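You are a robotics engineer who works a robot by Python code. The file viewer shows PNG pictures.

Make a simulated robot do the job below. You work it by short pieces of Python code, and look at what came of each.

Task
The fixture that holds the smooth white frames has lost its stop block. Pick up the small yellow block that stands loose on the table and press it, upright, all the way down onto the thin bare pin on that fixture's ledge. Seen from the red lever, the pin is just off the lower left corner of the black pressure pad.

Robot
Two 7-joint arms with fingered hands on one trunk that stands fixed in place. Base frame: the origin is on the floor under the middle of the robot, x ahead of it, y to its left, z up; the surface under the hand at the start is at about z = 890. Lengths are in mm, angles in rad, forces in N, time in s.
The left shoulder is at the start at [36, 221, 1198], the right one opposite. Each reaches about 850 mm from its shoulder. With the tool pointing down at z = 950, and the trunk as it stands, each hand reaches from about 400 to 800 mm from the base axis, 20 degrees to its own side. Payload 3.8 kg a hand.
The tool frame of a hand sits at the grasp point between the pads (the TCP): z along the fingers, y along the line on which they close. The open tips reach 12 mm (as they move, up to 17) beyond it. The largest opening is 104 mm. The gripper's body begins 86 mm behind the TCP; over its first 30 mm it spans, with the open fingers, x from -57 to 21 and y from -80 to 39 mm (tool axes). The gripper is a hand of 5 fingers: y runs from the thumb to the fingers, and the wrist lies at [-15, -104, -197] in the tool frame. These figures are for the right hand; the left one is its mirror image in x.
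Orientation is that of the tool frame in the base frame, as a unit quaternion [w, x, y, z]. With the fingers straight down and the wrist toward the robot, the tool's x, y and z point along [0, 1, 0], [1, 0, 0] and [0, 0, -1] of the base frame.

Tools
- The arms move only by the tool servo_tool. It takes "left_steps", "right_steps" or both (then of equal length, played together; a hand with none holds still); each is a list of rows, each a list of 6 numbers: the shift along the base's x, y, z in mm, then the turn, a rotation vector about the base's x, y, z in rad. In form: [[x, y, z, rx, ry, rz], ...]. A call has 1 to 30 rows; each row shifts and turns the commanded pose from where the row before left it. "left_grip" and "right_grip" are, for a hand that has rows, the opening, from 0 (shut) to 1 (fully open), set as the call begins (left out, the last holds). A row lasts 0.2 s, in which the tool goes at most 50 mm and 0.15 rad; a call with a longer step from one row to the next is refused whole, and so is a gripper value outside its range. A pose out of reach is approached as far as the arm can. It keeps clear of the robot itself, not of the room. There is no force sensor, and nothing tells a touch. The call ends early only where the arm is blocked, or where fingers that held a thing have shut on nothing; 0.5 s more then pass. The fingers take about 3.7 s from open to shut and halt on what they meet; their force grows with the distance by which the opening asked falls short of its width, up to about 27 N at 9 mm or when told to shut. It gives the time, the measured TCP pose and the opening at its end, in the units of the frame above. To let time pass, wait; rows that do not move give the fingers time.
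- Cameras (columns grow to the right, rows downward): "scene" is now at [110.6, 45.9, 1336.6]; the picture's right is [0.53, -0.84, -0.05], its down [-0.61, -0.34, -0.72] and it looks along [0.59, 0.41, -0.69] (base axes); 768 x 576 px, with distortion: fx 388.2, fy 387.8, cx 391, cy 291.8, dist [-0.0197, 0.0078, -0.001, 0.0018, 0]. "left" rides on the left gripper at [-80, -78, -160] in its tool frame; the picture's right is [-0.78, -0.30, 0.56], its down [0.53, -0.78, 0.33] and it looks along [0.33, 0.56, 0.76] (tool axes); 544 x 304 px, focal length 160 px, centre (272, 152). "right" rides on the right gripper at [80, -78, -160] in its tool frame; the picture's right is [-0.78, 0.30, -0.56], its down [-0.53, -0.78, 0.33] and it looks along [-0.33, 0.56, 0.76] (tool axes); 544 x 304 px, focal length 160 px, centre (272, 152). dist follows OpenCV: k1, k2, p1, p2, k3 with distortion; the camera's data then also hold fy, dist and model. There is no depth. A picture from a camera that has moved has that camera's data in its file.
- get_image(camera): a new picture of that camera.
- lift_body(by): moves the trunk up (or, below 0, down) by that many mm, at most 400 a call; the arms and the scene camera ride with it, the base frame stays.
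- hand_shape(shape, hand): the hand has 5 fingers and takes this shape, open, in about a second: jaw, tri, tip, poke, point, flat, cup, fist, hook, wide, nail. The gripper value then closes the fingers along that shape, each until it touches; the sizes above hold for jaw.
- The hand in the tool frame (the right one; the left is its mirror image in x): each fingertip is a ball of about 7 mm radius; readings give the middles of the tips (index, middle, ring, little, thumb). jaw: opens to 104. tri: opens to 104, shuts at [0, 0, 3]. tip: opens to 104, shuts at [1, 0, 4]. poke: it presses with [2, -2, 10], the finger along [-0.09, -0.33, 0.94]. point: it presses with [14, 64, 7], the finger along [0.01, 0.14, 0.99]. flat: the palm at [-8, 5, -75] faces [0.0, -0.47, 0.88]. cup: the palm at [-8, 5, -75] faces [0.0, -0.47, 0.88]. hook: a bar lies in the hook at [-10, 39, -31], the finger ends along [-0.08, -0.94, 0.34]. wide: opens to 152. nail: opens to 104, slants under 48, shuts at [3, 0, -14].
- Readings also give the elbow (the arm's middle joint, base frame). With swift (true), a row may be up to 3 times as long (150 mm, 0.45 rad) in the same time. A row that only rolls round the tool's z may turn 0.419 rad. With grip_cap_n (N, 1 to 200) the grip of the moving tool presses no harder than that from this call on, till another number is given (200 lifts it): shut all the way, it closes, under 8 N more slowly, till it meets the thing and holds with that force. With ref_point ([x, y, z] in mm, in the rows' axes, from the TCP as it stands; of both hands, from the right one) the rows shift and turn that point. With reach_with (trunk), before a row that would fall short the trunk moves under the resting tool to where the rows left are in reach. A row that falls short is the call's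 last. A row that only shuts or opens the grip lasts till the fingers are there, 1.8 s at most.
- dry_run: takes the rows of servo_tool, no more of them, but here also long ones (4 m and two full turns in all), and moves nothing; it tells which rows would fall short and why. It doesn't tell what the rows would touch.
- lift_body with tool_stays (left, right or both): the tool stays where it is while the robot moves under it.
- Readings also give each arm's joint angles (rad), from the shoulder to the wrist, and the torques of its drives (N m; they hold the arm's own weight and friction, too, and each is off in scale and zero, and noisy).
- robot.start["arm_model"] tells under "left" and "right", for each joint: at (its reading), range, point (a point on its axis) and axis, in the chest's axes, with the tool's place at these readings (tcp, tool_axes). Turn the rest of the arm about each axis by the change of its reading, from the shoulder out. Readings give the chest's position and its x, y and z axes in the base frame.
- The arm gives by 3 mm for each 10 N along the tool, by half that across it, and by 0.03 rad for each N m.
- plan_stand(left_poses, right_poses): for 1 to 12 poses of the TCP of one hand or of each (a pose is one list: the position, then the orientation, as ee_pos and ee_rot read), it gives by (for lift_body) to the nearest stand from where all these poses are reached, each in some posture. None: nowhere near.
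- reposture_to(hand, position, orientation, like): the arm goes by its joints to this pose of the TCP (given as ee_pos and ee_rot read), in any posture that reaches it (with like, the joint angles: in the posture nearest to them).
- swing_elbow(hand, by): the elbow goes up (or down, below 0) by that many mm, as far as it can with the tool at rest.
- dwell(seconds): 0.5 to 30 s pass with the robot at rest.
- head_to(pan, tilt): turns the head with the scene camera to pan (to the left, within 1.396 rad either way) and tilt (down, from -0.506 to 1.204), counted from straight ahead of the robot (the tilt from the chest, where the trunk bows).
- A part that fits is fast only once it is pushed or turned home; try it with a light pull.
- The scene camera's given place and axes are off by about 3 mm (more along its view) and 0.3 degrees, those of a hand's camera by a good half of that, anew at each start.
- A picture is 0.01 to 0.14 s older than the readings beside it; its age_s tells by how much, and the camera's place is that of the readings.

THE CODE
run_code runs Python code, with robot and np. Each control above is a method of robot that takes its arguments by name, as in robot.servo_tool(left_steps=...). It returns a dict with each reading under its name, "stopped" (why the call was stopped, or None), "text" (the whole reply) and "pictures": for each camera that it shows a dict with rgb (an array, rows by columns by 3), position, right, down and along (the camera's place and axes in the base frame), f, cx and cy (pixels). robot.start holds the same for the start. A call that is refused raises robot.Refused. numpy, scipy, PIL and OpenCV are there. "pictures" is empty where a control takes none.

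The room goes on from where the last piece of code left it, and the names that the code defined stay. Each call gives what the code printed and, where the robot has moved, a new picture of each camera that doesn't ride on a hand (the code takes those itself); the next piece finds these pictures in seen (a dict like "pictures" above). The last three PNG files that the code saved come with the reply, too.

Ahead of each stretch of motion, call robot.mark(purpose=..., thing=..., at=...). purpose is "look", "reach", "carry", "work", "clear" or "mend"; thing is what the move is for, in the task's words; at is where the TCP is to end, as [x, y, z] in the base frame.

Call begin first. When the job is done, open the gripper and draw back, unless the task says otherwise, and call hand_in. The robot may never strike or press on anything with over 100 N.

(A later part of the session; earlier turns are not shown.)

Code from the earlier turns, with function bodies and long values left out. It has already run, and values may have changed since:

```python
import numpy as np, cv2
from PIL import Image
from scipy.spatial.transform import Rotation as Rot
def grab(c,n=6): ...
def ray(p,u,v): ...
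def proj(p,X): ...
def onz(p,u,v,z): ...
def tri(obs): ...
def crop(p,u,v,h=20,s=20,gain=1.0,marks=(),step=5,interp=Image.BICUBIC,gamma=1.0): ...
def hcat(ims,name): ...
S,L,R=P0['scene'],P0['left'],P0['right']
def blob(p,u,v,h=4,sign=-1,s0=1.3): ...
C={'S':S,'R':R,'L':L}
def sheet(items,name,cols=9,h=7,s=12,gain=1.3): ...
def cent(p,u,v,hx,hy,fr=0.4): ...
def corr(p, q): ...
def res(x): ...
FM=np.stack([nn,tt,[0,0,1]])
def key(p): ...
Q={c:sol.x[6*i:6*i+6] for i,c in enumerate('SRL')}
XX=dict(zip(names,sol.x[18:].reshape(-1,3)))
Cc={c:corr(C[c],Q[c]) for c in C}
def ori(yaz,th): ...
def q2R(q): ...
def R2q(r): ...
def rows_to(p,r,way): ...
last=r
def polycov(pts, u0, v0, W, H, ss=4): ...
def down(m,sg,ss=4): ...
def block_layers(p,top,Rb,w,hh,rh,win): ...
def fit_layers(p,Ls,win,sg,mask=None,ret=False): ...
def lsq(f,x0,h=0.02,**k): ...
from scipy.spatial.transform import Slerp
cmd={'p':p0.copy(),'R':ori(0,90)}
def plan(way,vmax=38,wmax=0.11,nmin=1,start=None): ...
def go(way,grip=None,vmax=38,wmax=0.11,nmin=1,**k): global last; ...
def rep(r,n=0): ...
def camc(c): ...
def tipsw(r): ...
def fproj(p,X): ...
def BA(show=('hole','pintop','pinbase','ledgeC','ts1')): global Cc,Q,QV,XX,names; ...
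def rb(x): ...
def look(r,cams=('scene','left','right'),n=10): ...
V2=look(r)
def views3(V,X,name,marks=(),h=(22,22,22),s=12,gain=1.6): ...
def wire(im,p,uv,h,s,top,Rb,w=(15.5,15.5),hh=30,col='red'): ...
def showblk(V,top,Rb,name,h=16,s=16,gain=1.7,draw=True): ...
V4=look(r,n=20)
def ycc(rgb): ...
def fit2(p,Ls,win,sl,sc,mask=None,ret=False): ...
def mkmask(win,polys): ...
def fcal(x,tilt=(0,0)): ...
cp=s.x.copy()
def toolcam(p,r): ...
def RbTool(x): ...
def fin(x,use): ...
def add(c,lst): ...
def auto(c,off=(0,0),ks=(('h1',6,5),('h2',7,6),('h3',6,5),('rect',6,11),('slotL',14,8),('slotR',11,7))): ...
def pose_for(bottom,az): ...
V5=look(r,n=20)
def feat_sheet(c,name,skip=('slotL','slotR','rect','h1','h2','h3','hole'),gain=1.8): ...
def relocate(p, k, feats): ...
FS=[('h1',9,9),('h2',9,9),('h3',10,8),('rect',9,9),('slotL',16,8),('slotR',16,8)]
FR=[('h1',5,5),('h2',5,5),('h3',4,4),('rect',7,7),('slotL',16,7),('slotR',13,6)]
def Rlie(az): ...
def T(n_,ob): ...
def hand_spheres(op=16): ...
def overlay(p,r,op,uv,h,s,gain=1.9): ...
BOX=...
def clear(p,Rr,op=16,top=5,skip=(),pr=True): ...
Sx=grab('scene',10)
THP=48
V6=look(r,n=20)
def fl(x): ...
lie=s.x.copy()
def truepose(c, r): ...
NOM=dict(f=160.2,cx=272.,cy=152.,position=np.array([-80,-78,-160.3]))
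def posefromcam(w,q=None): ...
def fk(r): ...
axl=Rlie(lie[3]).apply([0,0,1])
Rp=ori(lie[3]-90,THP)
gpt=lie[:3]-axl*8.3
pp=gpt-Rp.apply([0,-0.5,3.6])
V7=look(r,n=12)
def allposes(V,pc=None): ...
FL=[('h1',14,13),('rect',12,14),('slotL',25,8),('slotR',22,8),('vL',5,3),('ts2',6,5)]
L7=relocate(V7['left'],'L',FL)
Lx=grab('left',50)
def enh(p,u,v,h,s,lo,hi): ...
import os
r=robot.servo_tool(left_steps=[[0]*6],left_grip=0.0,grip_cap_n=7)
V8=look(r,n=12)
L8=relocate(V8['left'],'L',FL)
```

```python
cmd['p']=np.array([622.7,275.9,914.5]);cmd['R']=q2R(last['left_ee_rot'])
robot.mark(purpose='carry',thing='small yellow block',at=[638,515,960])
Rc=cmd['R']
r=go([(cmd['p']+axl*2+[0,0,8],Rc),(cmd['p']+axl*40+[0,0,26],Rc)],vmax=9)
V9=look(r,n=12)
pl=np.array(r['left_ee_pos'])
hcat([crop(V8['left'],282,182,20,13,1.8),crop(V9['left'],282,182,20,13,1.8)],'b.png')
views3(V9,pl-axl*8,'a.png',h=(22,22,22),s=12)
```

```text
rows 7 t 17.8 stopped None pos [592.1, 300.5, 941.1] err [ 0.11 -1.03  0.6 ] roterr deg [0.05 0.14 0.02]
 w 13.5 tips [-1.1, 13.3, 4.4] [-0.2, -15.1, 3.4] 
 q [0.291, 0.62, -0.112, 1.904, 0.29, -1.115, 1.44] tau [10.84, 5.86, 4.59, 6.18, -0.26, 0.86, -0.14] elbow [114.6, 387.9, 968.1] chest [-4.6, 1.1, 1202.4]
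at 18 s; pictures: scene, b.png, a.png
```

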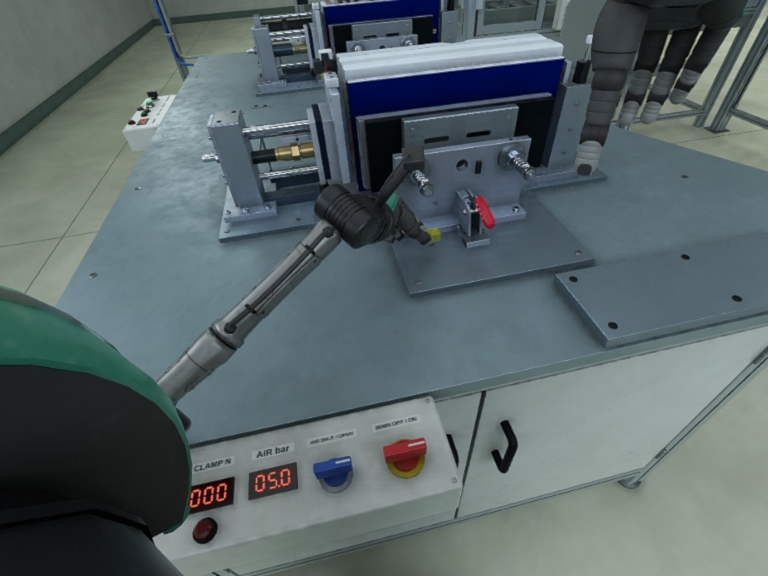

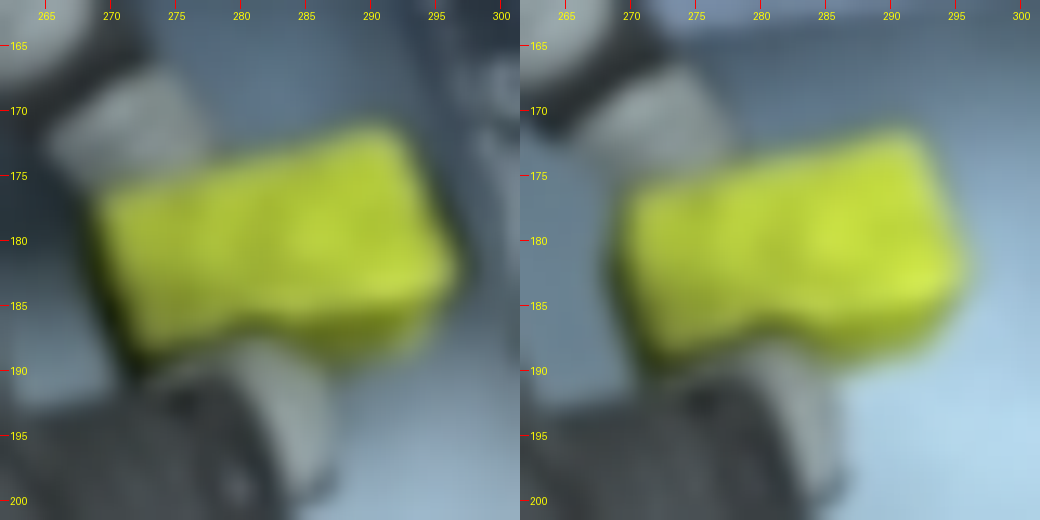

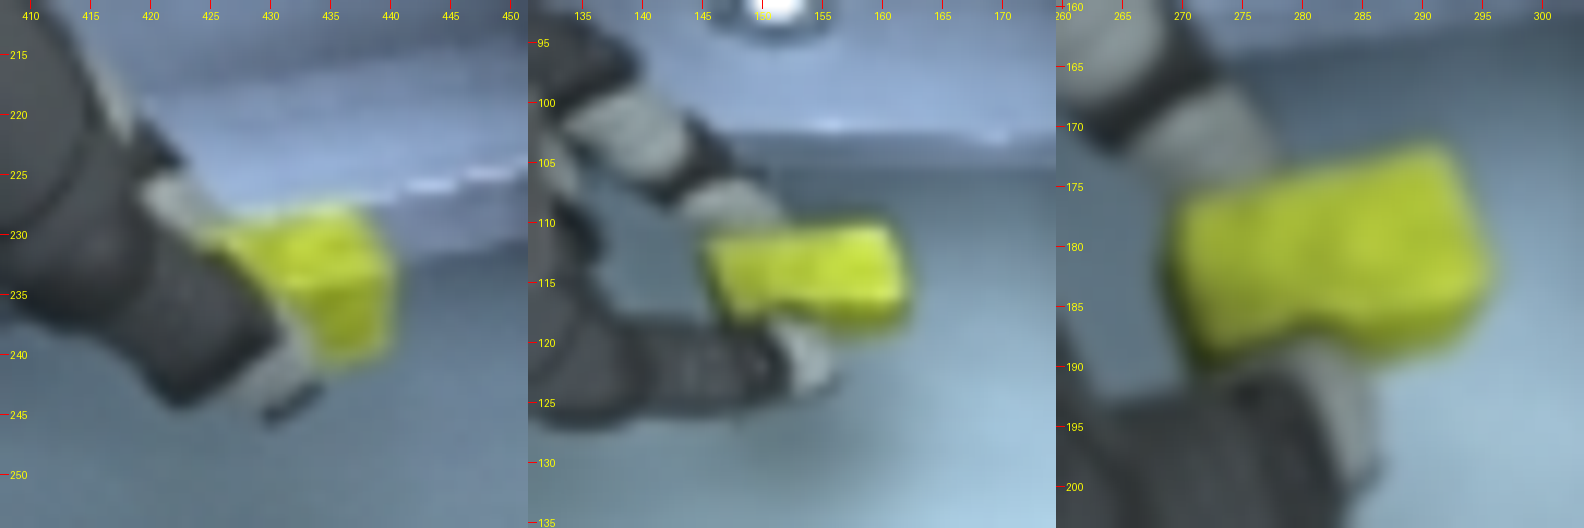

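```python
def F2W(n,t,z):return FM.T@np.array([n,t,z],float)
Rq=ori(-42,135)
sl=Slerp([0,1],Rot.concatenate([cmd['R'],Rq]))
way=[(F2W(635,-135,958),sl(.2)),(F2W(690,-88,965),Rq)]
rows=plan(way,25,.115);p_,R_=cmd['p'].copy(),cmd['R'];worst=[]
for row in rows:
    p_=p_+row[:3];R_=Rot.from_rotvec(row[3:])*R_;worst.append(clear(p_,R_,16,1)[0])
print(worst);d=robot.dry_run(left_steps=rows);print(d['text'])
if min(worst)[0]>15 and 'every row' in d['text']:
    r=go(way,vmax=25,wmax=.115)
    V10=look(r,n=20);pl=np.array(r['left_ee_pos'])
    views3(V10,pl-[0,0,10],'a.png',h=(22,22,22),s=12)
    Image.fromarray(V10['left']['rgb'].astype(np.uint8)).resize((1632,912),Image.BICUBIC).save('l.png')
```

```text
[(28.0, 'post3', 'middle'), (31.6, 'post3', 'middle'), (35.2, 'post3', 'index'), (38.8, 'post3', 'index'), (42.9, 'post3', 'index'), (44.4, 'post3', 'index'), (42.9, 'post3', 'index'), (41.9, 'post3', 'index'), (41.8, 'post3', 'index'), (42.4, 'post3', 'index'), (43.6, 'post3', 'index'), (45.2, 'post3', 'index'), (47.0, 'post3', 'index'), (48.7, 'post3', 'index'), (50.2, 'post3', 'index'), (51.1, 'post3', 'index'), (51.4, 'post3', 'index'), (51.3, 'post3', 'index'), (50.9, 'post3', 'index'), (50.3, 'post3', 'index'), (49.6, 'post3', 'index'), (48.9, 'post3', 'index'), (48.1, 'post3', 'index')]
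every row is in reach
left fingertips at the last pose, as now bent (base frame): [[561.0, 418.0, 962.0], [527.0, 404.0, 1009.0], [529.0, 412.0, 1025.0], [531.0, 415.0, 1038.0], [541.0, 437.0, 963.0]]
rows 23 t 22.9 stopped None pos [551.8, 425.7, 963.7] err [ 1.67  0.02 -1.3 ] roterr deg [ 0.02 -0.09  0.17]
 w 13.2 tips [-1.1, 13.3, 4.4] [-0.8, -15.9, 2.7] 
 q [0.305, 1.391, -0.365, 1.93, 0.75, -0.668, -0.271] tau [9.13, 10.33, 8.35, 2.01, -0.43, 0.91, 0.03] elbow [75.2, 507.2, 1146.1] chest [-4.5, 1.2, 1202.5]
at 23 s; pictures: scene, a.png, l.png
```

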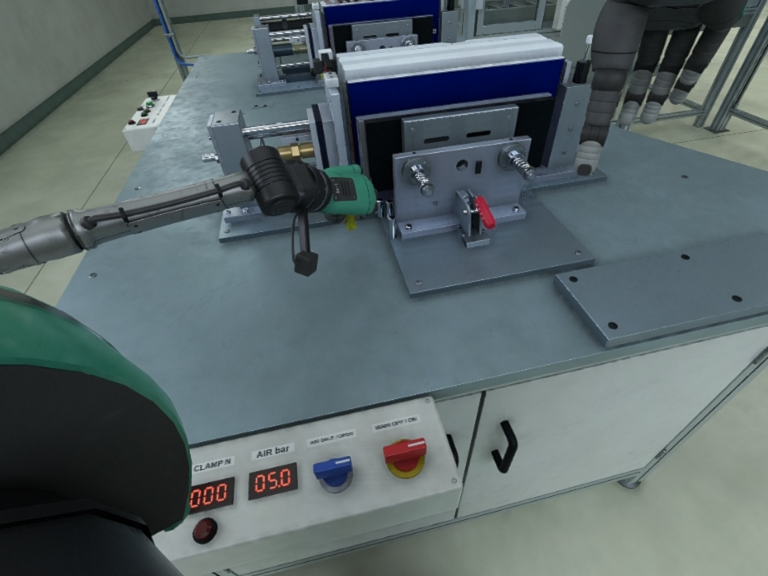

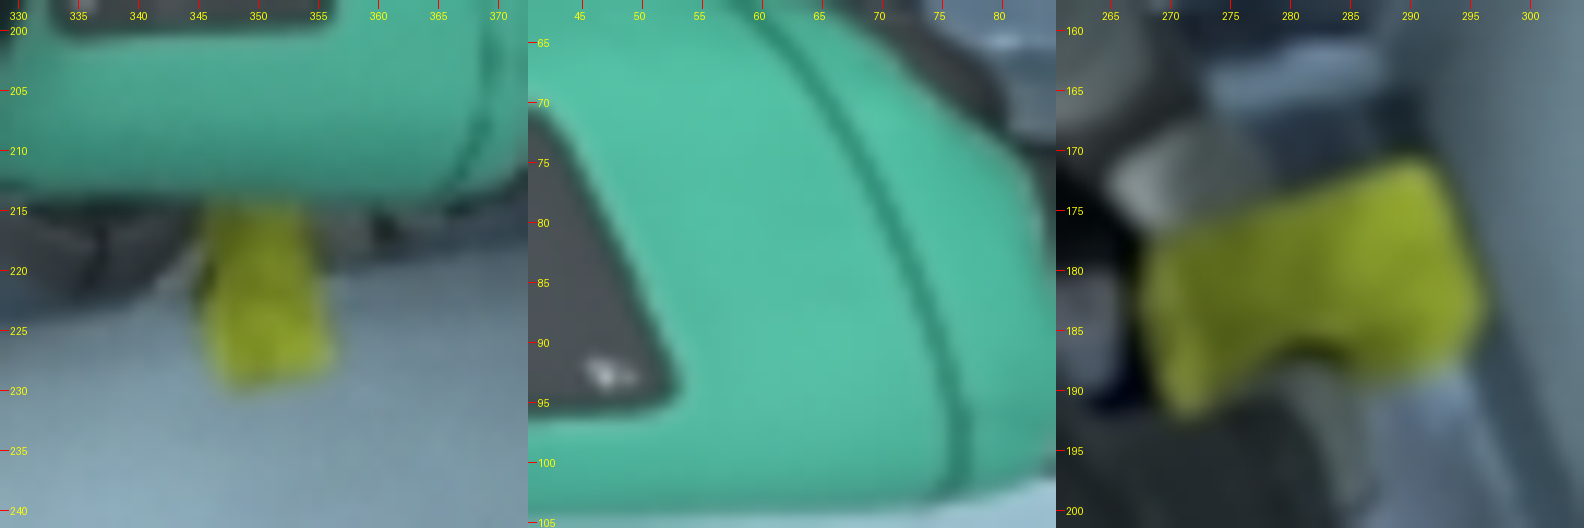

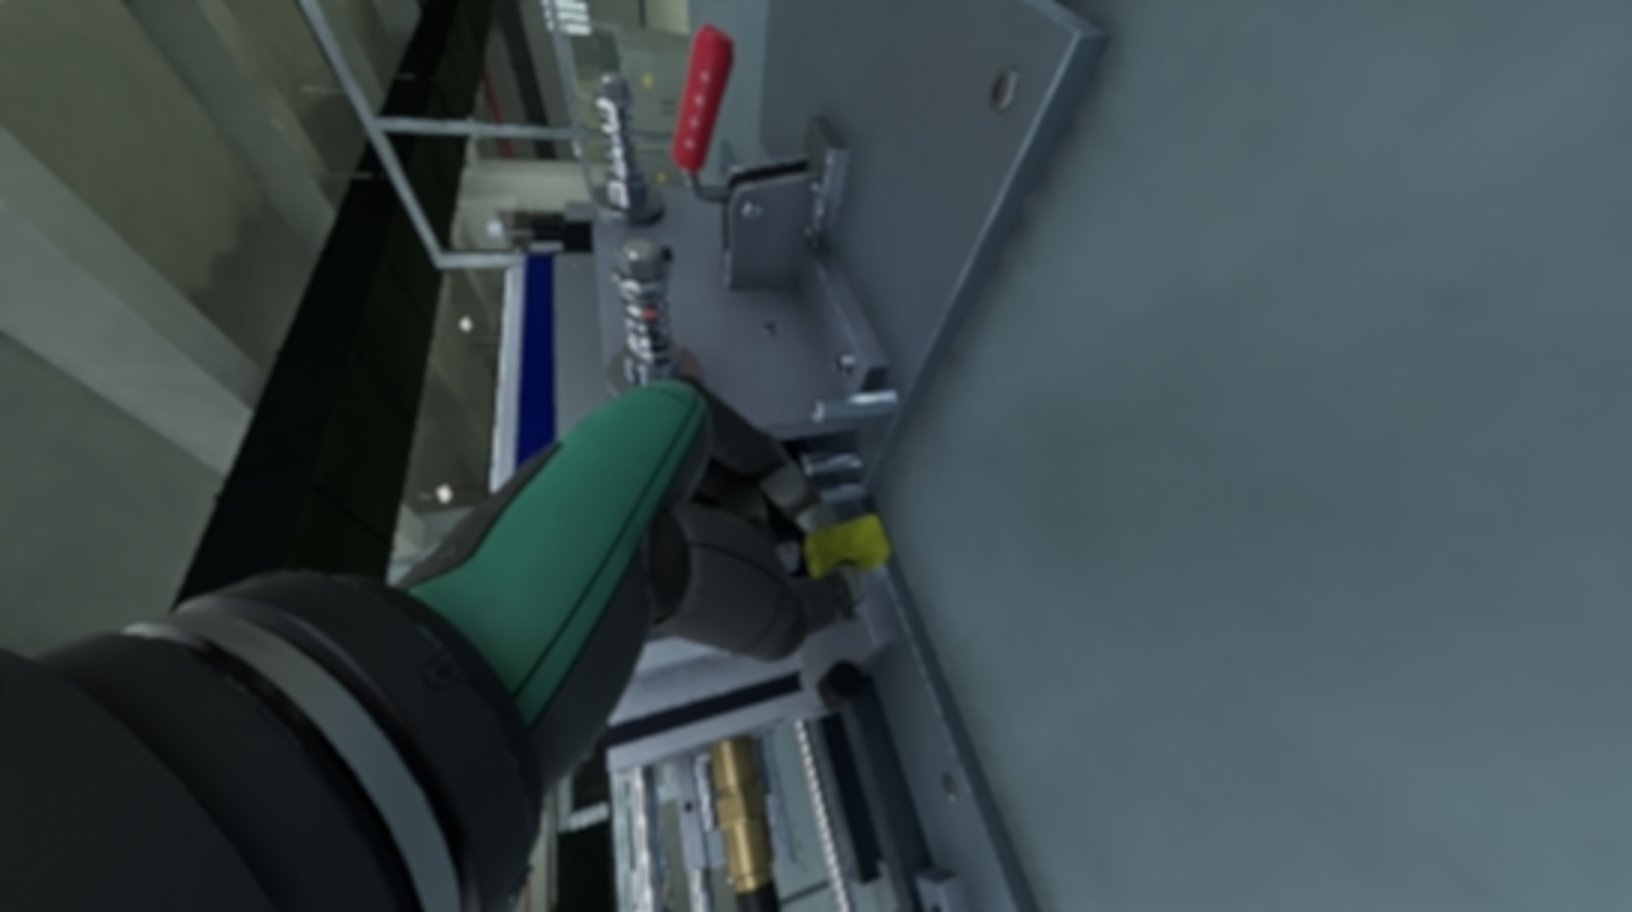

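```python
LT=lambda V:dict(corr(NOM,Q['L']),rgb=V['left']['rgb'])
def tcam(p,P_,R_): return toolcam(p,{'left_ee_pos':P_,'left_ee_rot':R2q(R_)})
Rn2=ori(0,138).inv()   # block axes: x along closing line, y = away from the camera, z up
def Rb2(x): return Rn2*Rot.from_rotvec(np.radians([x[4],x[5],0]))*Rot.from_euler('z',x[3],degrees=True)
WB=(16.2,15.3);HB=30.5
def fin2(x,use,prior=None,sh=30):
    Rb=Rb2(x);o=[];top=Rn2.apply(x[:3])+Rb.apply([0,0,8.3])
    for j,(p,w,m,i) in enumerate(use):
        p=dict(p);p['cx']+=x[6+2*j];p['cy']+=x[7+2*j]
        o.append(fit2(p,block_layers(p,top,Rb,WB,HB,2.6,w),w,cp[7+2*i],cp[8+2*i],m))
    pr=[] if prior is None else [(x[1]-prior)*200]
    return np.r_[np.concatenate(o),x[6:8]*500,x[8:]*sh,pr]
def dofit(use,x0=None,prior=None,sh=30,name=None):
    s=lsq(lambda x:fin2(x,use,prior,sh),np.r_[x0 if x0 is not None else [-1,5,-2.5,0,0,0],np.zeros(2*len(use))])
    x=s.x;top=Rn2.apply(x[:3])+Rb2(x).apply([0,0,8.3])
    sd=np.sqrt(np.diag(np.linalg.inv(s.jac.T@s.jac)))*np.sqrt(np.mean(s.fun**2))*3
    print(x,'rms',np.sqrt(np.mean(s.fun**2)).round(2),'sd',sd[:6],'bottom',Rn2.inv().apply(top-Rb2(x).apply([0,0,HB])))
    if name:
        ims=[]
        for p,w,m,i in use:
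            uv=(w[0]+w[2]/2,w[1]+w[3]/2);ims.append(wire(crop(p,*uv,19,14,1.9),p,uv,19,14,top,Rb2(x),WB,HB))
        hcat(ims,name)
    return x[:6]
P7,R7=posefromcam(L7);print('V7 block pinch point in hand',Rn2.inv().apply(R7.inv().apply(lie[:3]-axl*8.3-P7)))
wl=(265,168,35,27)
mThumb=[(258,193),(271,191.5),(276,189),(281,186.5),(285,188.5),(289,196),(258,200)]
mIdx=[(258,160),(277,160),(279,173.5),(269,176),(258,178)]
dofit([(LT(V7),wl,mkmask(wl,[[(258,160),(277,160),(277,172),(269,174),(258,174)],[(272,200),(278,193),(286,193),(290,200)]]),2)],prior=5.3)
dofit([(LT(V8),wl,mkmask(wl,[mThumb,mIdx]),2)],prior=5.3)
L9=relocate(V9['left'],'L',FL);P9,R9=posefromcam(L9)
S9=relocate(V9['scene'],'S',FS);R9c=relocate(V9['right'],'R',FR)
ws=(422,224,22,21);wr=(142,106,24,17)
u9=[(LT(V9),wl,mkmask(wl,[mThumb,mIdx]),2),(tcam(S9,P9,R9),ws,mkmask(ws,[[(410,220),(422,222),(426,229),(429,232),(433,237),(435,246),(410,250)]]),0),(tcam(R9c,P9,R9),wr,mkmask(wr,[[(138,100),(150,105),(153,110),(145,110.7),(138,110)],[(138,118),(150,118),(153,117),(156,119),(157,126),(138,126)]]),1)]
dofit(u9[:1],prior=5.3);x9=dofit(u9,name='a.png')
P10,R10=posefromcam(V10['left'],np.zeros(6));S10=relocate(V10['scene'],'S',FS)
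ws=(341,215,19,19)
u10=[(LT(V10),wl,mkmask(wl,[[(258,194),(272,194),(276,190),(281,186.5),(285,188.5),(288,196),(258,200)],[(258,160),(277,160),(279,174),(269,176.5),(258,178)]]),2),(tcam(S10,P10,R10),ws,mkmask(ws,[[(335,210),(346,210),(345.5,222),(335,225)],[(354.5,210),(365,210),(365,221.5),(355.5,221.5)]]),0)]
dofit(u10[:1],prior=5.3);dofit(u10,prior=5.3);x10=dofit(u10,name='b.png')
```

```text
V7 block pinch point in hand [ 0.67  5.37 -3.  ]
[ 0.34  5.3  -3.08  2.52  0.88 -1.96 -0.    0.  ] rms 4.61 sd [0.17 0.07 0.14 1.6  1.13 0.79] bottom [  1.09   5.64 -25.26]
[-0.48  5.3  -1.98  1.55  2.07  0.99 -0.    0.  ] rms 3.35 sd [0.21 0.05 0.11 1.68 0.96 0.79] bottom [ -0.86   6.1  -24.16]
L 6 1.7724794901436007 [ 0.74  0.19 -0.13] [-0.05  0.09  0.01]
S 6 3.6050761908855677 [ 0.09  0.2  -0.16] [-0.02  0.01 -0.02]
R 6 3.188921389388787 [-0.14 -0.28 -0.06] [ 0.02 -0.04  0.14]
[-0.04  5.31 -1.76 -4.78  5.92  1.09  0.    0.  ] rms 2.62 sd [0.19 0.04 0.1  1.33 0.86 0.62] bottom [ -0.46   7.6  -23.83]
[ 2.04  9.92 -3.45 -5.26  1.31  2.47  0.    0.   -0.4  -0.83 -0.12 -0.09] rms 2.78 sd [0.4  0.76 0.29 1.17 1.05 0.67] bottom [  1.08  10.43 -25.63]
S 6 2.72462099082003 [ 0.1   0.2  -0.19] [-0.02  0.01 -0.03]
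[-1.17  5.3  -2.27  0.42  4.   -3.24 -0.   -0.  ] rms 5.27 sd [0.32 0.08 0.22 3.11 1.94 1.03] bottom [  0.08   6.85 -24.38]
[-1.1   5.3  -2.32  0.61  2.42 -1.97 -0.   -0.   -0.5   1.45] rms 4.73 sd [0.26 0.07 0.17 2.54 1.73 0.9 ] bottom [ -0.33   6.24 -24.48]
[-1.98  3.5  -1.69  0.86  3.64 -2.6  -0.    0.   -0.31  1.31] rms 4.73 sd [0.8  1.7  0.65 2.45 1.87 1.01] bottom [ -0.98   4.91 -23.82]
at 23 s; pictures: a.png, b.png
```

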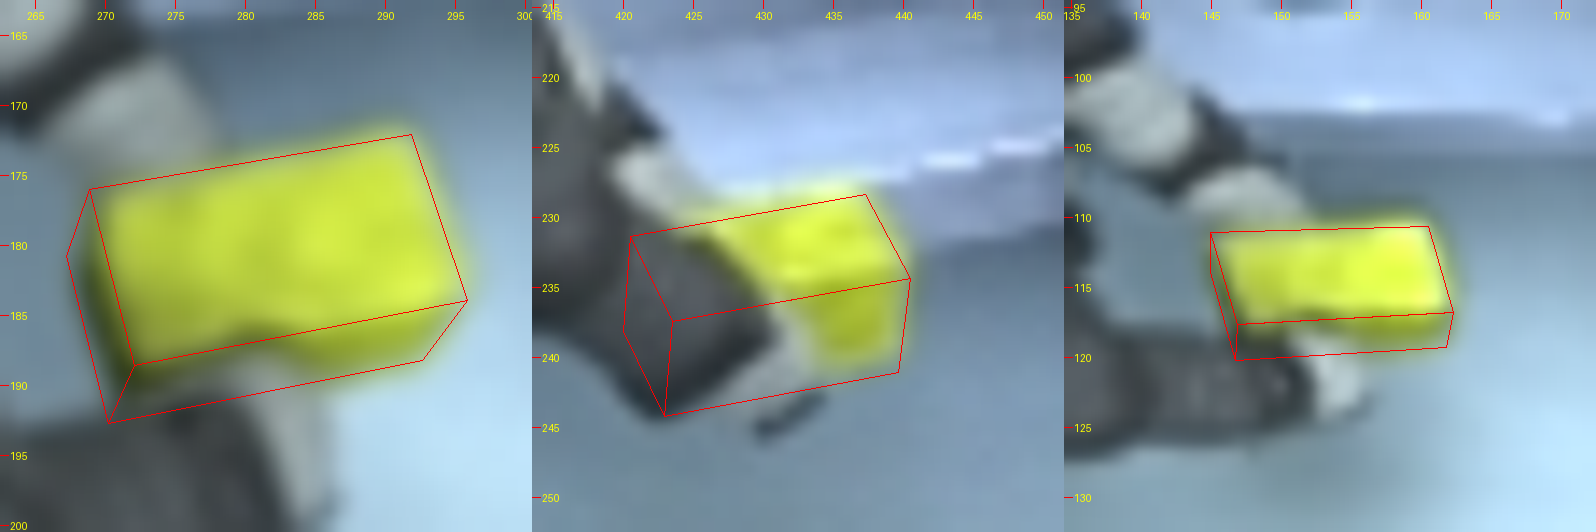

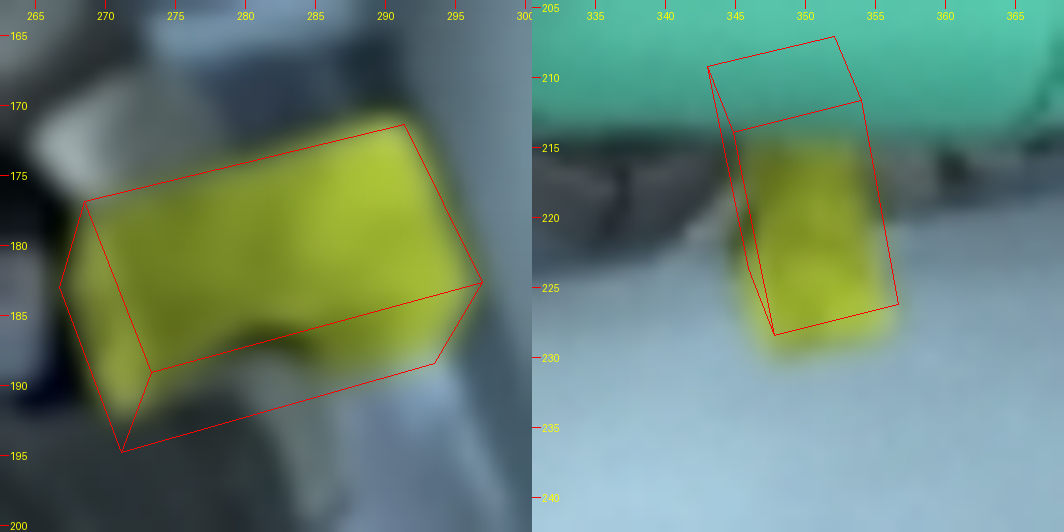

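```python
C['L7']=V7['left'];C['L10']=V10['left']
add('S',[('sm',(434.7,202.6),.3)]);add('R',[('sm',(162.8,84.3),.4)]);add('L5',[('sm',(344.7,134.5),.3)]);add('L1',[('sm',(269.3,92.3),.3)]);add('L',[('sm',(321.4,77),.4)])
auto('L7',ks=FL)
BA(show=('pinbase','sm'))
feat_sheet('L7','a.png');feat_sheet('L10','b.png',gain=2.2)
crop(V10['left'],285,195,50,10,2.3).save('c.png')
```

```text
L7 rect [-0.69  0.64]
L7 slotL [-0.81  1.17]
L7 slotR [-0.92  1.14]
L7 vL [-0.25  1.76]
L7 ts2 [-0.75  0.08]
cost 31.219999275094075 dof 229
S [1.6  2.09 6.18] [-0.04  0.04 -0.04]
R [ 0.42 -0.18 -2.93] [-0.01  0.01  0.07]
L [ 0.25 -0.65  0.85] [-0.04 -0.04  0.06]
 v S [0.2  0.26 0.34] [-0.02  0.02 -0.02]
 v R [ 0.14 -0.06 -0.56] [-0.01  0.01  0.07]
 v L [ 0.09 -0.18  0.05] [ 0.11  0.02 -0.01]
 v L1 [-0.06  0.03 -0.01] [-0.09  0.08 -0.01]
 v L2 [0.64 0.07 0.26] [ 0.01 -0.05 -0.  ]
 v L4 [-0.45  0.28 -0.22] [-0.03 -0.07 -0.03]
 v L5 [ 0.2  -0.09 -0.65] [-0.07 -0.01  0.01]
 v L6 [-0.55 -0.04  1.19] [-0.06 -0.02 -0.  ]
 v L7 [ 0.22 -0.29 -0.46] [0.09 0.01 0.1 ]
 v L10 [-0. -0. -0.] [ 0.  0. -0.]
pinbase [640.82 516.69 912.89] [818.48 -87.77 912.89] sd [1.35 1.23 1.69]
sm [685.36 331.37 941.05] [ 718.93 -250.3   941.05] sd [1.49 0.93 1.6 ]
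L7 vL [230.86  22.3 ]
L7 vR [395.92  32.83]
L7 ts2 [490.48 111.35]
L7 scrL [215.32 275.3 ]
L7 scrR [449.46 214.42]
L7 bs [ 87.91 111.06]
L7 pintop [151.98  87.55]
L7 pinbase [156.85  96.94]
L7 ledgeC [138.75 102.59]
L7 cyl [124.73  86.16]
L7 wbL [150.99  70.83]
L7 wbR [162.47  70.86]
L7 sm [266.53 117.41]
L10 vL [203.22 131.8 ]
L10 vR [197.62  71.59]
L10 ts2 [234.41  14.89]
L10 scrL [338.21  25.59]
L10 bs [318.44 261.75]
L10 pintop [279.6  206.99]
L10 pinbase [287.71 204.83]
L10 ledgeC [294.   215.08]
L10 cyl [283.16 225.63]
L10 wbL [268.09 209.29]
L10 wbR [265.93 201.43]
L10 sm [258.08 108.08]
at 23 s; pictures: a.png, b.png, c.png
```

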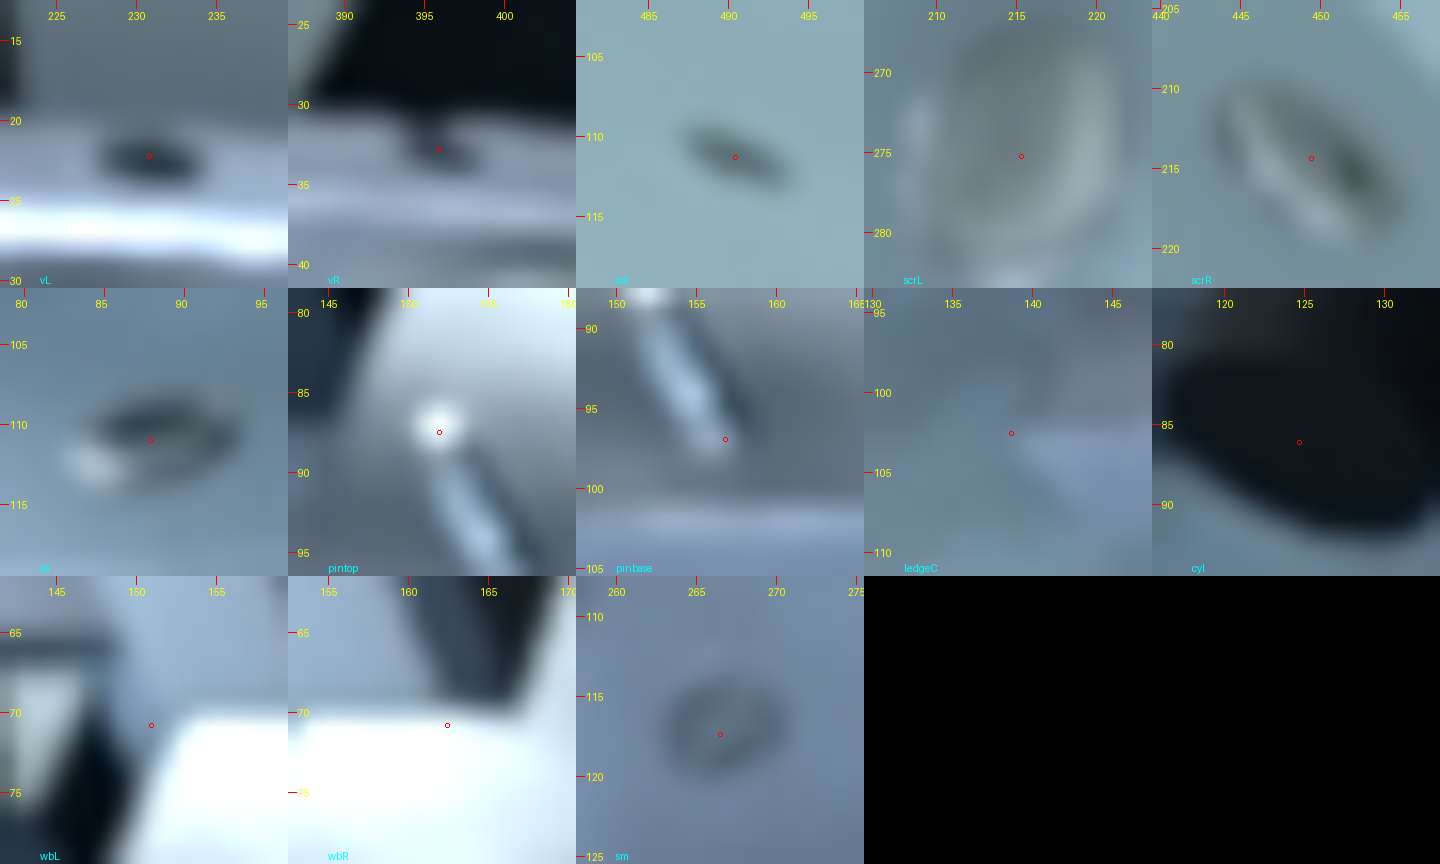

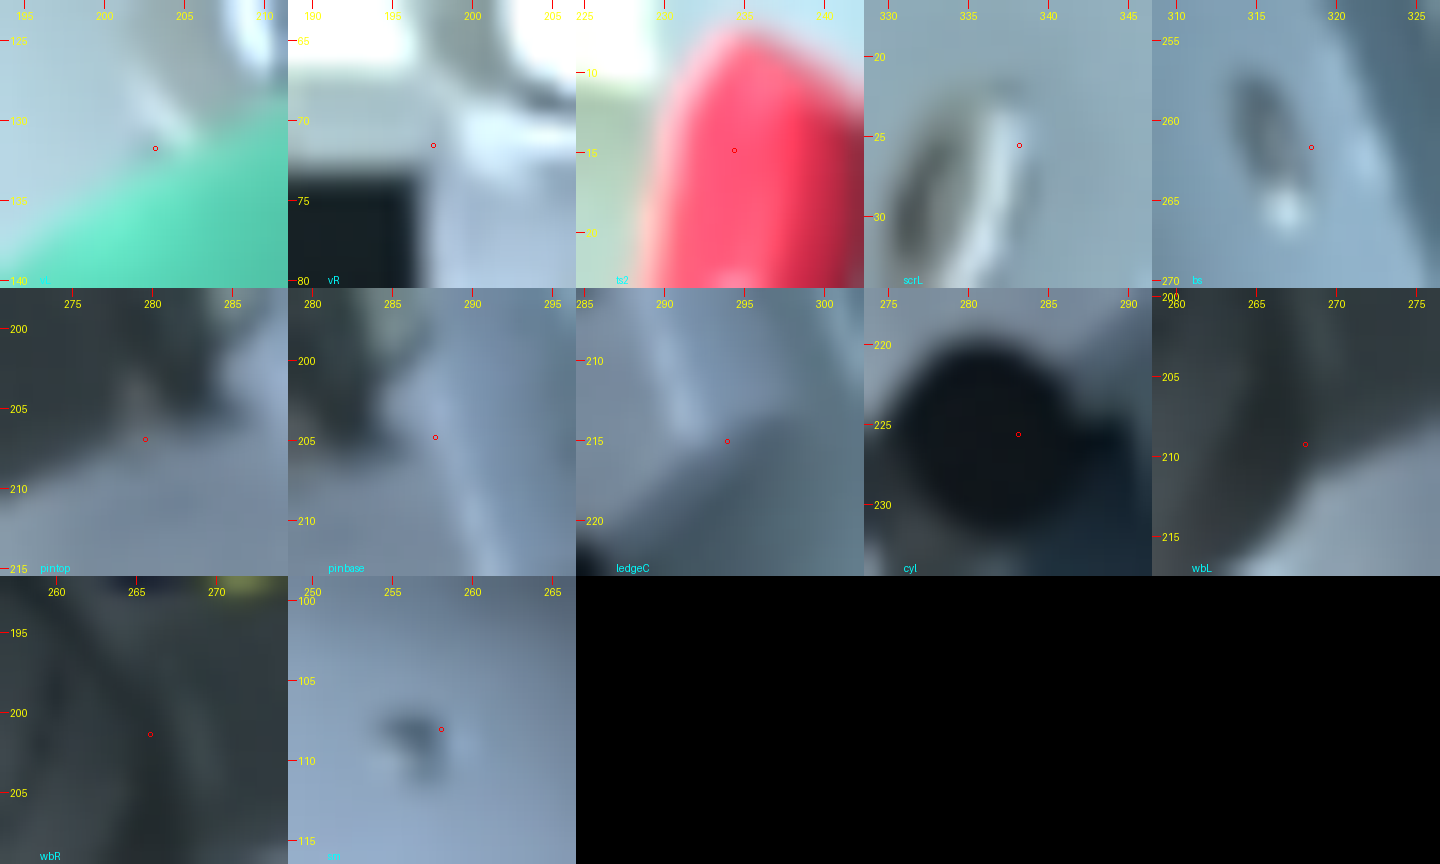

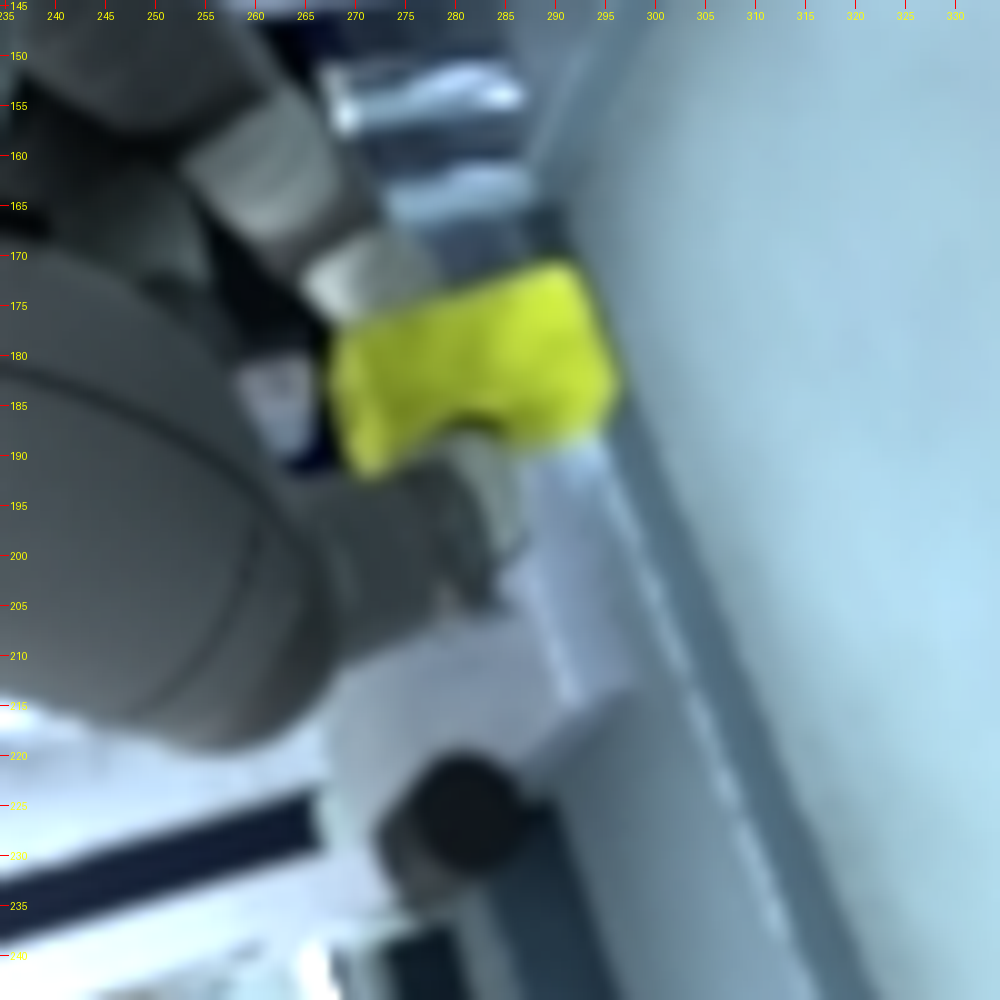

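```python
add('L7',[('vR',(396,33.1),.3),('scrL',(215.3,274.7),.7),('scrR',(449.2,214.6),.5),('bs',(87.8,111.4),.4),('pintop',(151.9,87.0),.25),('pinbase',(156.5,96.8),.6),('ledgeC',(138.8,102.6),.6),('cyl',(124.7,86.4),.5),('sm',(266.8,117.0),.3)])
add('L10',[('scrL',(334.2,29.2),.6),('bs',(316.0,262.0),.4),('ledgeC',(291.9,215.4),.4),('cyl',(281.2,225.8),.3),('sm',(256.3,109.0),.4)])
sig={'S':np.array([3,3,5,.005,.005,.005]),'R':np.array([1.7,1.7,3,.003,.003,.003]),'L':np.array([1.7,1.7,3,.003,.003,.003])}
sv=np.array([.6,.6,.6,.0012,.0012,.0012])
BA(show=('hole','pintop','pinbase','ledgeC','cyl','wbL','wbR','ts1','scrL'))
for k in['ledgeC','cyl','wbL','wbR','pintop']:print(k,FM@(XX[k]-XX['pinbase']))
allposes(V10,Cc['L10'])
S5=relocate(V5['scene'],'S',FS);R5=relocate(V5['right'],'R',FR)
LY=[(S5,(437,232,26,22),0),(R5,(160,110,21,17),1),(Cc['L5'],(348,171,28,22),2),(Cc['L6'],(283,169,31,26),2)]
s=lsq(fl,lie+[0,0,2,0,0,0,0]);print(s.x);lie=s.x.copy()
P7,R7=posefromcam(Cc['L7']);pp7=Rn2.inv().apply(R7.inv().apply(lie[:3]-axl*8.3-P7));print('V7 block pinch point in hand',pp7,'tips',Rn2.inv().apply(np.array(last['left_fingertips'])[[0,4]]))
P10,R10=posefromcam(Cc['L10']);S10=relocate(V10['scene'],'S',FS)
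u10=[(LT(V10),)+u10[0][1:],(tcam(S10,P10,R10),)+u10[1][1:]]
WB=(15.6,15.2);HB=30.
dofit([(LT(V7),wl,mkmask(wl,[[(258,160),(277,160),(277,172),(269,174),(258,174)],[(272,200),(278,193),(286,193),(290,200)]]),2)],prior=pp7[1])
dofit(u10[:1],prior=pp7[1]);x10=dofit(u10,prior=pp7[1],name='b.png')
```

```text
cost 37.196904053381125 dof 257
S [2.06 1.28 6.2 ] [ 0.03  0.03 -0.09]
R [ 1.18 -0.76 -4.63] [0.02 0.03 0.12]
L [ 0.61 -2.02 -0.94] [-0.02 -0.07  0.05]
 v S [0.08 0.05 0.09] [ 0.  0. -0.]
 v R [ 0.15 -0.09 -0.19] [0.   0.   0.02]
 v L [-0.3  -0.29  0.16] [ 0.05 -0.03 -0.02]
 v L1 [0.13 0.13 0.18] [-0.04  0.06  0.  ]
 v L2 [ 0.6  -0.12  0.36] [ 0.02 -0.04  0.01]
 v L4 [-0.46  0.23  0.05] [-0.01 -0.05 -0.01]
 v L5 [ 0.31  0.1  -0.6 ] [-0.03  0.01  0.01]
 v L6 [-0.63  0.1   1.06] [-0.02 -0.01 -0.01]
 v L7 [ 0.16 -0.51 -0.74] [0.04 0.02 0.04]
 v L10 [ 0.27  0.12 -0.5 ] [-0.02  0.02 -0.01]
hole [473.45 302.58 920.9 ] [ 548.74 -120.82  920.9 ] sd [0.94 0.52 1.07]
pintop [640.31 515.98 933.03] [817.62 -87.92 933.03] sd [1.09 0.77 1.02]
pinbase [640.3  515.99 916.06] [817.62 -87.9  916.06] sd [1.09 0.77 1.05]
ledgeC [614.51 522.32 916.06] [803.86 -65.19 916.06] sd [1.13 0.81 1.05]
cyl [614.58 536.58 937.84] [813.99 -55.15 937.84] sd [1.11 0.81 1.02]
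wbL [652.91 522.5  952.08] [831.14 -92.22 952.08] sd [1.22 0.88 1.07]
wbR [663.96 511.45 952.03] [ 831.14 -107.84  952.03] sd [1.25 0.86 1.07]
ts1 [254.92 806.63 890.69] [750.63 390.12 890.69] sd [1.35 2.38 1.23]
scrL [520.37 273.02 902.56] [ 561.01 -174.9   902.56] sd [0.97 0.52 0.98]
ledgeC [-13.76  22.7   -0.01]
cyl [-3.63 32.75 21.77]
wbL [13.52 -4.32 36.02]
wbR [ 13.52 -19.94  35.97]
pintop [ 0.   -0.02 16.97]
    located  [552.14 425.97 963.62] [ 2.01  0.3  -1.38] [ 0.07 -0.07  0.16]
    rawcam   [552.77 425.87 963.78] [ 2.64  0.19 -1.22] [ 0.08 -0.09  0.14]
    read     [551.8 425.7 963.7] [ 1.67  0.02 -1.3 ] [ 0.02 -0.09  0.17]
    fk       [549.46 427.37 963.91] [-0.67  1.69 -1.09] [-0.01  0.02  0.11]
S 6 3.6561338616625254 [-0.1   0.11 -0.36] [-0.   -0.01 -0.02]
R 6 1.3381829960094365 [ 0.08 -0.22  0.03] [0.   0.01 0.04]
[619.21 279.3  911.08 140.18  30.52  16.33  14.72]
V7 block pinch point in hand [ 0.3   2.69 -2.9 ] tips [[ 13.3    2.53  -3.76]
 [-15.9    1.47  -2.4 ]]
S 6 3.5080284043180794 [-0.07  0.11 -0.35] [ 0.   -0.01 -0.02]
[ 0.25  2.69 -3.43  4.82 -2.11 -1.04 -0.    0.  ] rms 4.59 sd [0.16 0.07 0.11 1.78 1.35 0.9 ] bottom [  0.64   1.9  -25.12]
[-1.12  2.69 -2.54  2.29  1.04 -1.53 -0.   -0.  ] rms 5.29 sd [0.3  0.08 0.19 3.64 2.13 1.11] bottom [ -0.54   3.08 -24.23]
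[-1.15  2.69 -2.54  2.77  1.02 -1.45 -0.   -0.   -0.48 -0.05] rms 4.62 sd [0.25 0.07 0.16 2.65 1.67 0.88] bottom [ -0.61   3.08 -24.23]
at 23 s; pictures: b.png
```

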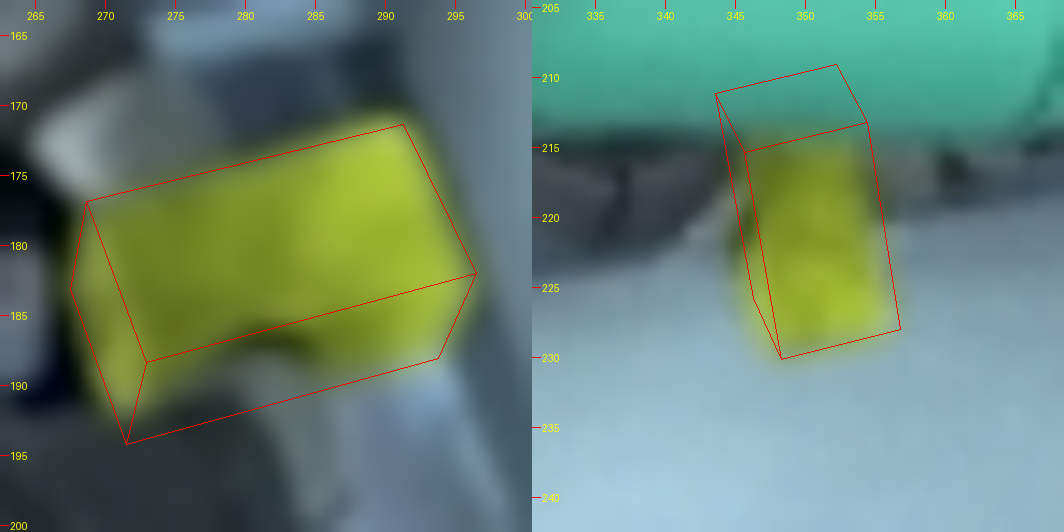

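```python
pn,pt_,pz=FM@XX['pinbase']
BOX.update({'table':([300,-900,800],[1500,900,890.5]),'baseplate':([545,-475,880],[790,-158,902.8]),'vplate':([719,-420,900],[735,-175,1045]),
'ledge':([pn-14,-600,890],[1000,pt_+23,pz]),'whitebar':([pn+13.2,pt_-20,pz+36],[950,pt_-4,1121]),'grey2':([pn+26,pt_-26,pz+33],[950,pt_+41,1075]),
'pad':([pn-17,-520,935],[900,pt_-55,1080]),'padback':([pn-1,-520,930],[900,pt_-45,1080]),'blue':([pn+29,-520,pz],[950,pt_-36,1133])})
RbT=Rb2([0,0,0,0,2.3,-1.0]);botT=Rn2.apply([-0.7,3.3,-24.1])
def pose_for(bottom,az=-44):
    Rf=Rot.from_euler('z',az,degrees=True)*RbT.inv()
    return np.array(bottom,float)-Rf.apply(botT),Rf
ph,Rf=pose_for(XX['pintop']+[0,0,10]);print(ph,np.degrees((Rf*cmd['R'].inv()).as_rotvec()))
for dz in[0,-10,-15,-20,-23,-27]:print(dz,clear(ph+[0,0,dz],Rf,16,4))
robot.mark(purpose='carry',thing='small yellow block',at=[float(v) for v in ph.round()])
r=go([(ph-[1.2,0.3,-1.0],Rf)],vmax=18)
V11=look(r,n=30);C['L11']=V11['left'];allposes(V11)
views3(V11,XX['pintop']+[0,0,6],'a.png',h=(22,22,26),s=11,gain=2.2)
feat_sheet('L11','b.png',gain=2.2)
Image.fromarray(V11['left']['rgb'].astype(np.uint8)).resize((1632,912),Image.BICUBIC).save('l.png')
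```

```text
[639.5  513.52 967.23] [ 1.19  0.25 -2.03]
0 [(4.9, 'whitebar', 'index'), (8.2, 'padback', 'ring'), (8.8, 'padback', 'middle'), (10.6, 'pad', 'middle')]
-10 [(4.9, 'whitebar', 'index'), (6.8, 'stud', 'thumb'), (8.2, 'padback', 'ring'), (8.8, 'padback', 'middle')]
-15 [(3.7, 'stud', 'thumb'), (5.2, 'whitebar', 'index'), (8.2, 'padback', 'ring'), (8.8, 'padback', 'middle')]
-20 [(1.3, 'stud', 'thumb'), (7.1, 'whitebar', 'index'), (8.2, 'padback', 'ring'), (8.8, 'padback', 'middle')]
-23 [(0.0, 'stud', 'thumb'), (8.2, 'padback', 'ring'), (8.8, 'padback', 'middle'), (8.8, 'whitebar', 'index')]
-27 [(-1.4, 'stud', 'thumb'), (8.2, 'padback', 'ring'), (8.8, 'padback', 'middle'), (10.6, 'pad', 'middle')]
rows 9 t 25.3 stopped None pos [638.2, 512.0, 968.1] err [-0.1  -1.22 -0.13] roterr deg [-0.13 -0.28 -0.07]
 w 12.1 tips [-1.1, 13.3, 4.4] [-1.5, -15.2, 3.4] 
 q [0.724, 1.082, -0.489, 1.36, 1.11, -0.707, -1.007] tau [12.32, 8.87, 7.45, 3.64, -0.04, 1.15, -0.01] elbow [143.8, 472.9, 1094.3] chest [-4.5, 1.2, 1202.5]
    rawcam   [639.07 513.34 968.96] [0.77 0.12 0.73] [-0.15 -0.39  0.05]
    read     [638.2 512.  968.1] [-0.1  -1.22 -0.13] [-0.13 -0.28 -0.07]
    fk       [637.56 513.09 967.68] [-0.74 -0.14 -0.55] [-0.17 -0.25 -0.  ]
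L11 vL [184.09  56.29]
L11 bs [373.77 255.93]
L11 pintop [300.67 178.14]
L11 pinbase [312.15 175.44]
L11 ledgeC [324.78 186.63]
L11 cyl [309.34 202.61]
L11 wbL [283.68 183.06]
L11 wbR [279.82 172.95]
L11 sm [265.64  37.37]
at 25 s; pictures: scene, a.png, b.png, l.png
```

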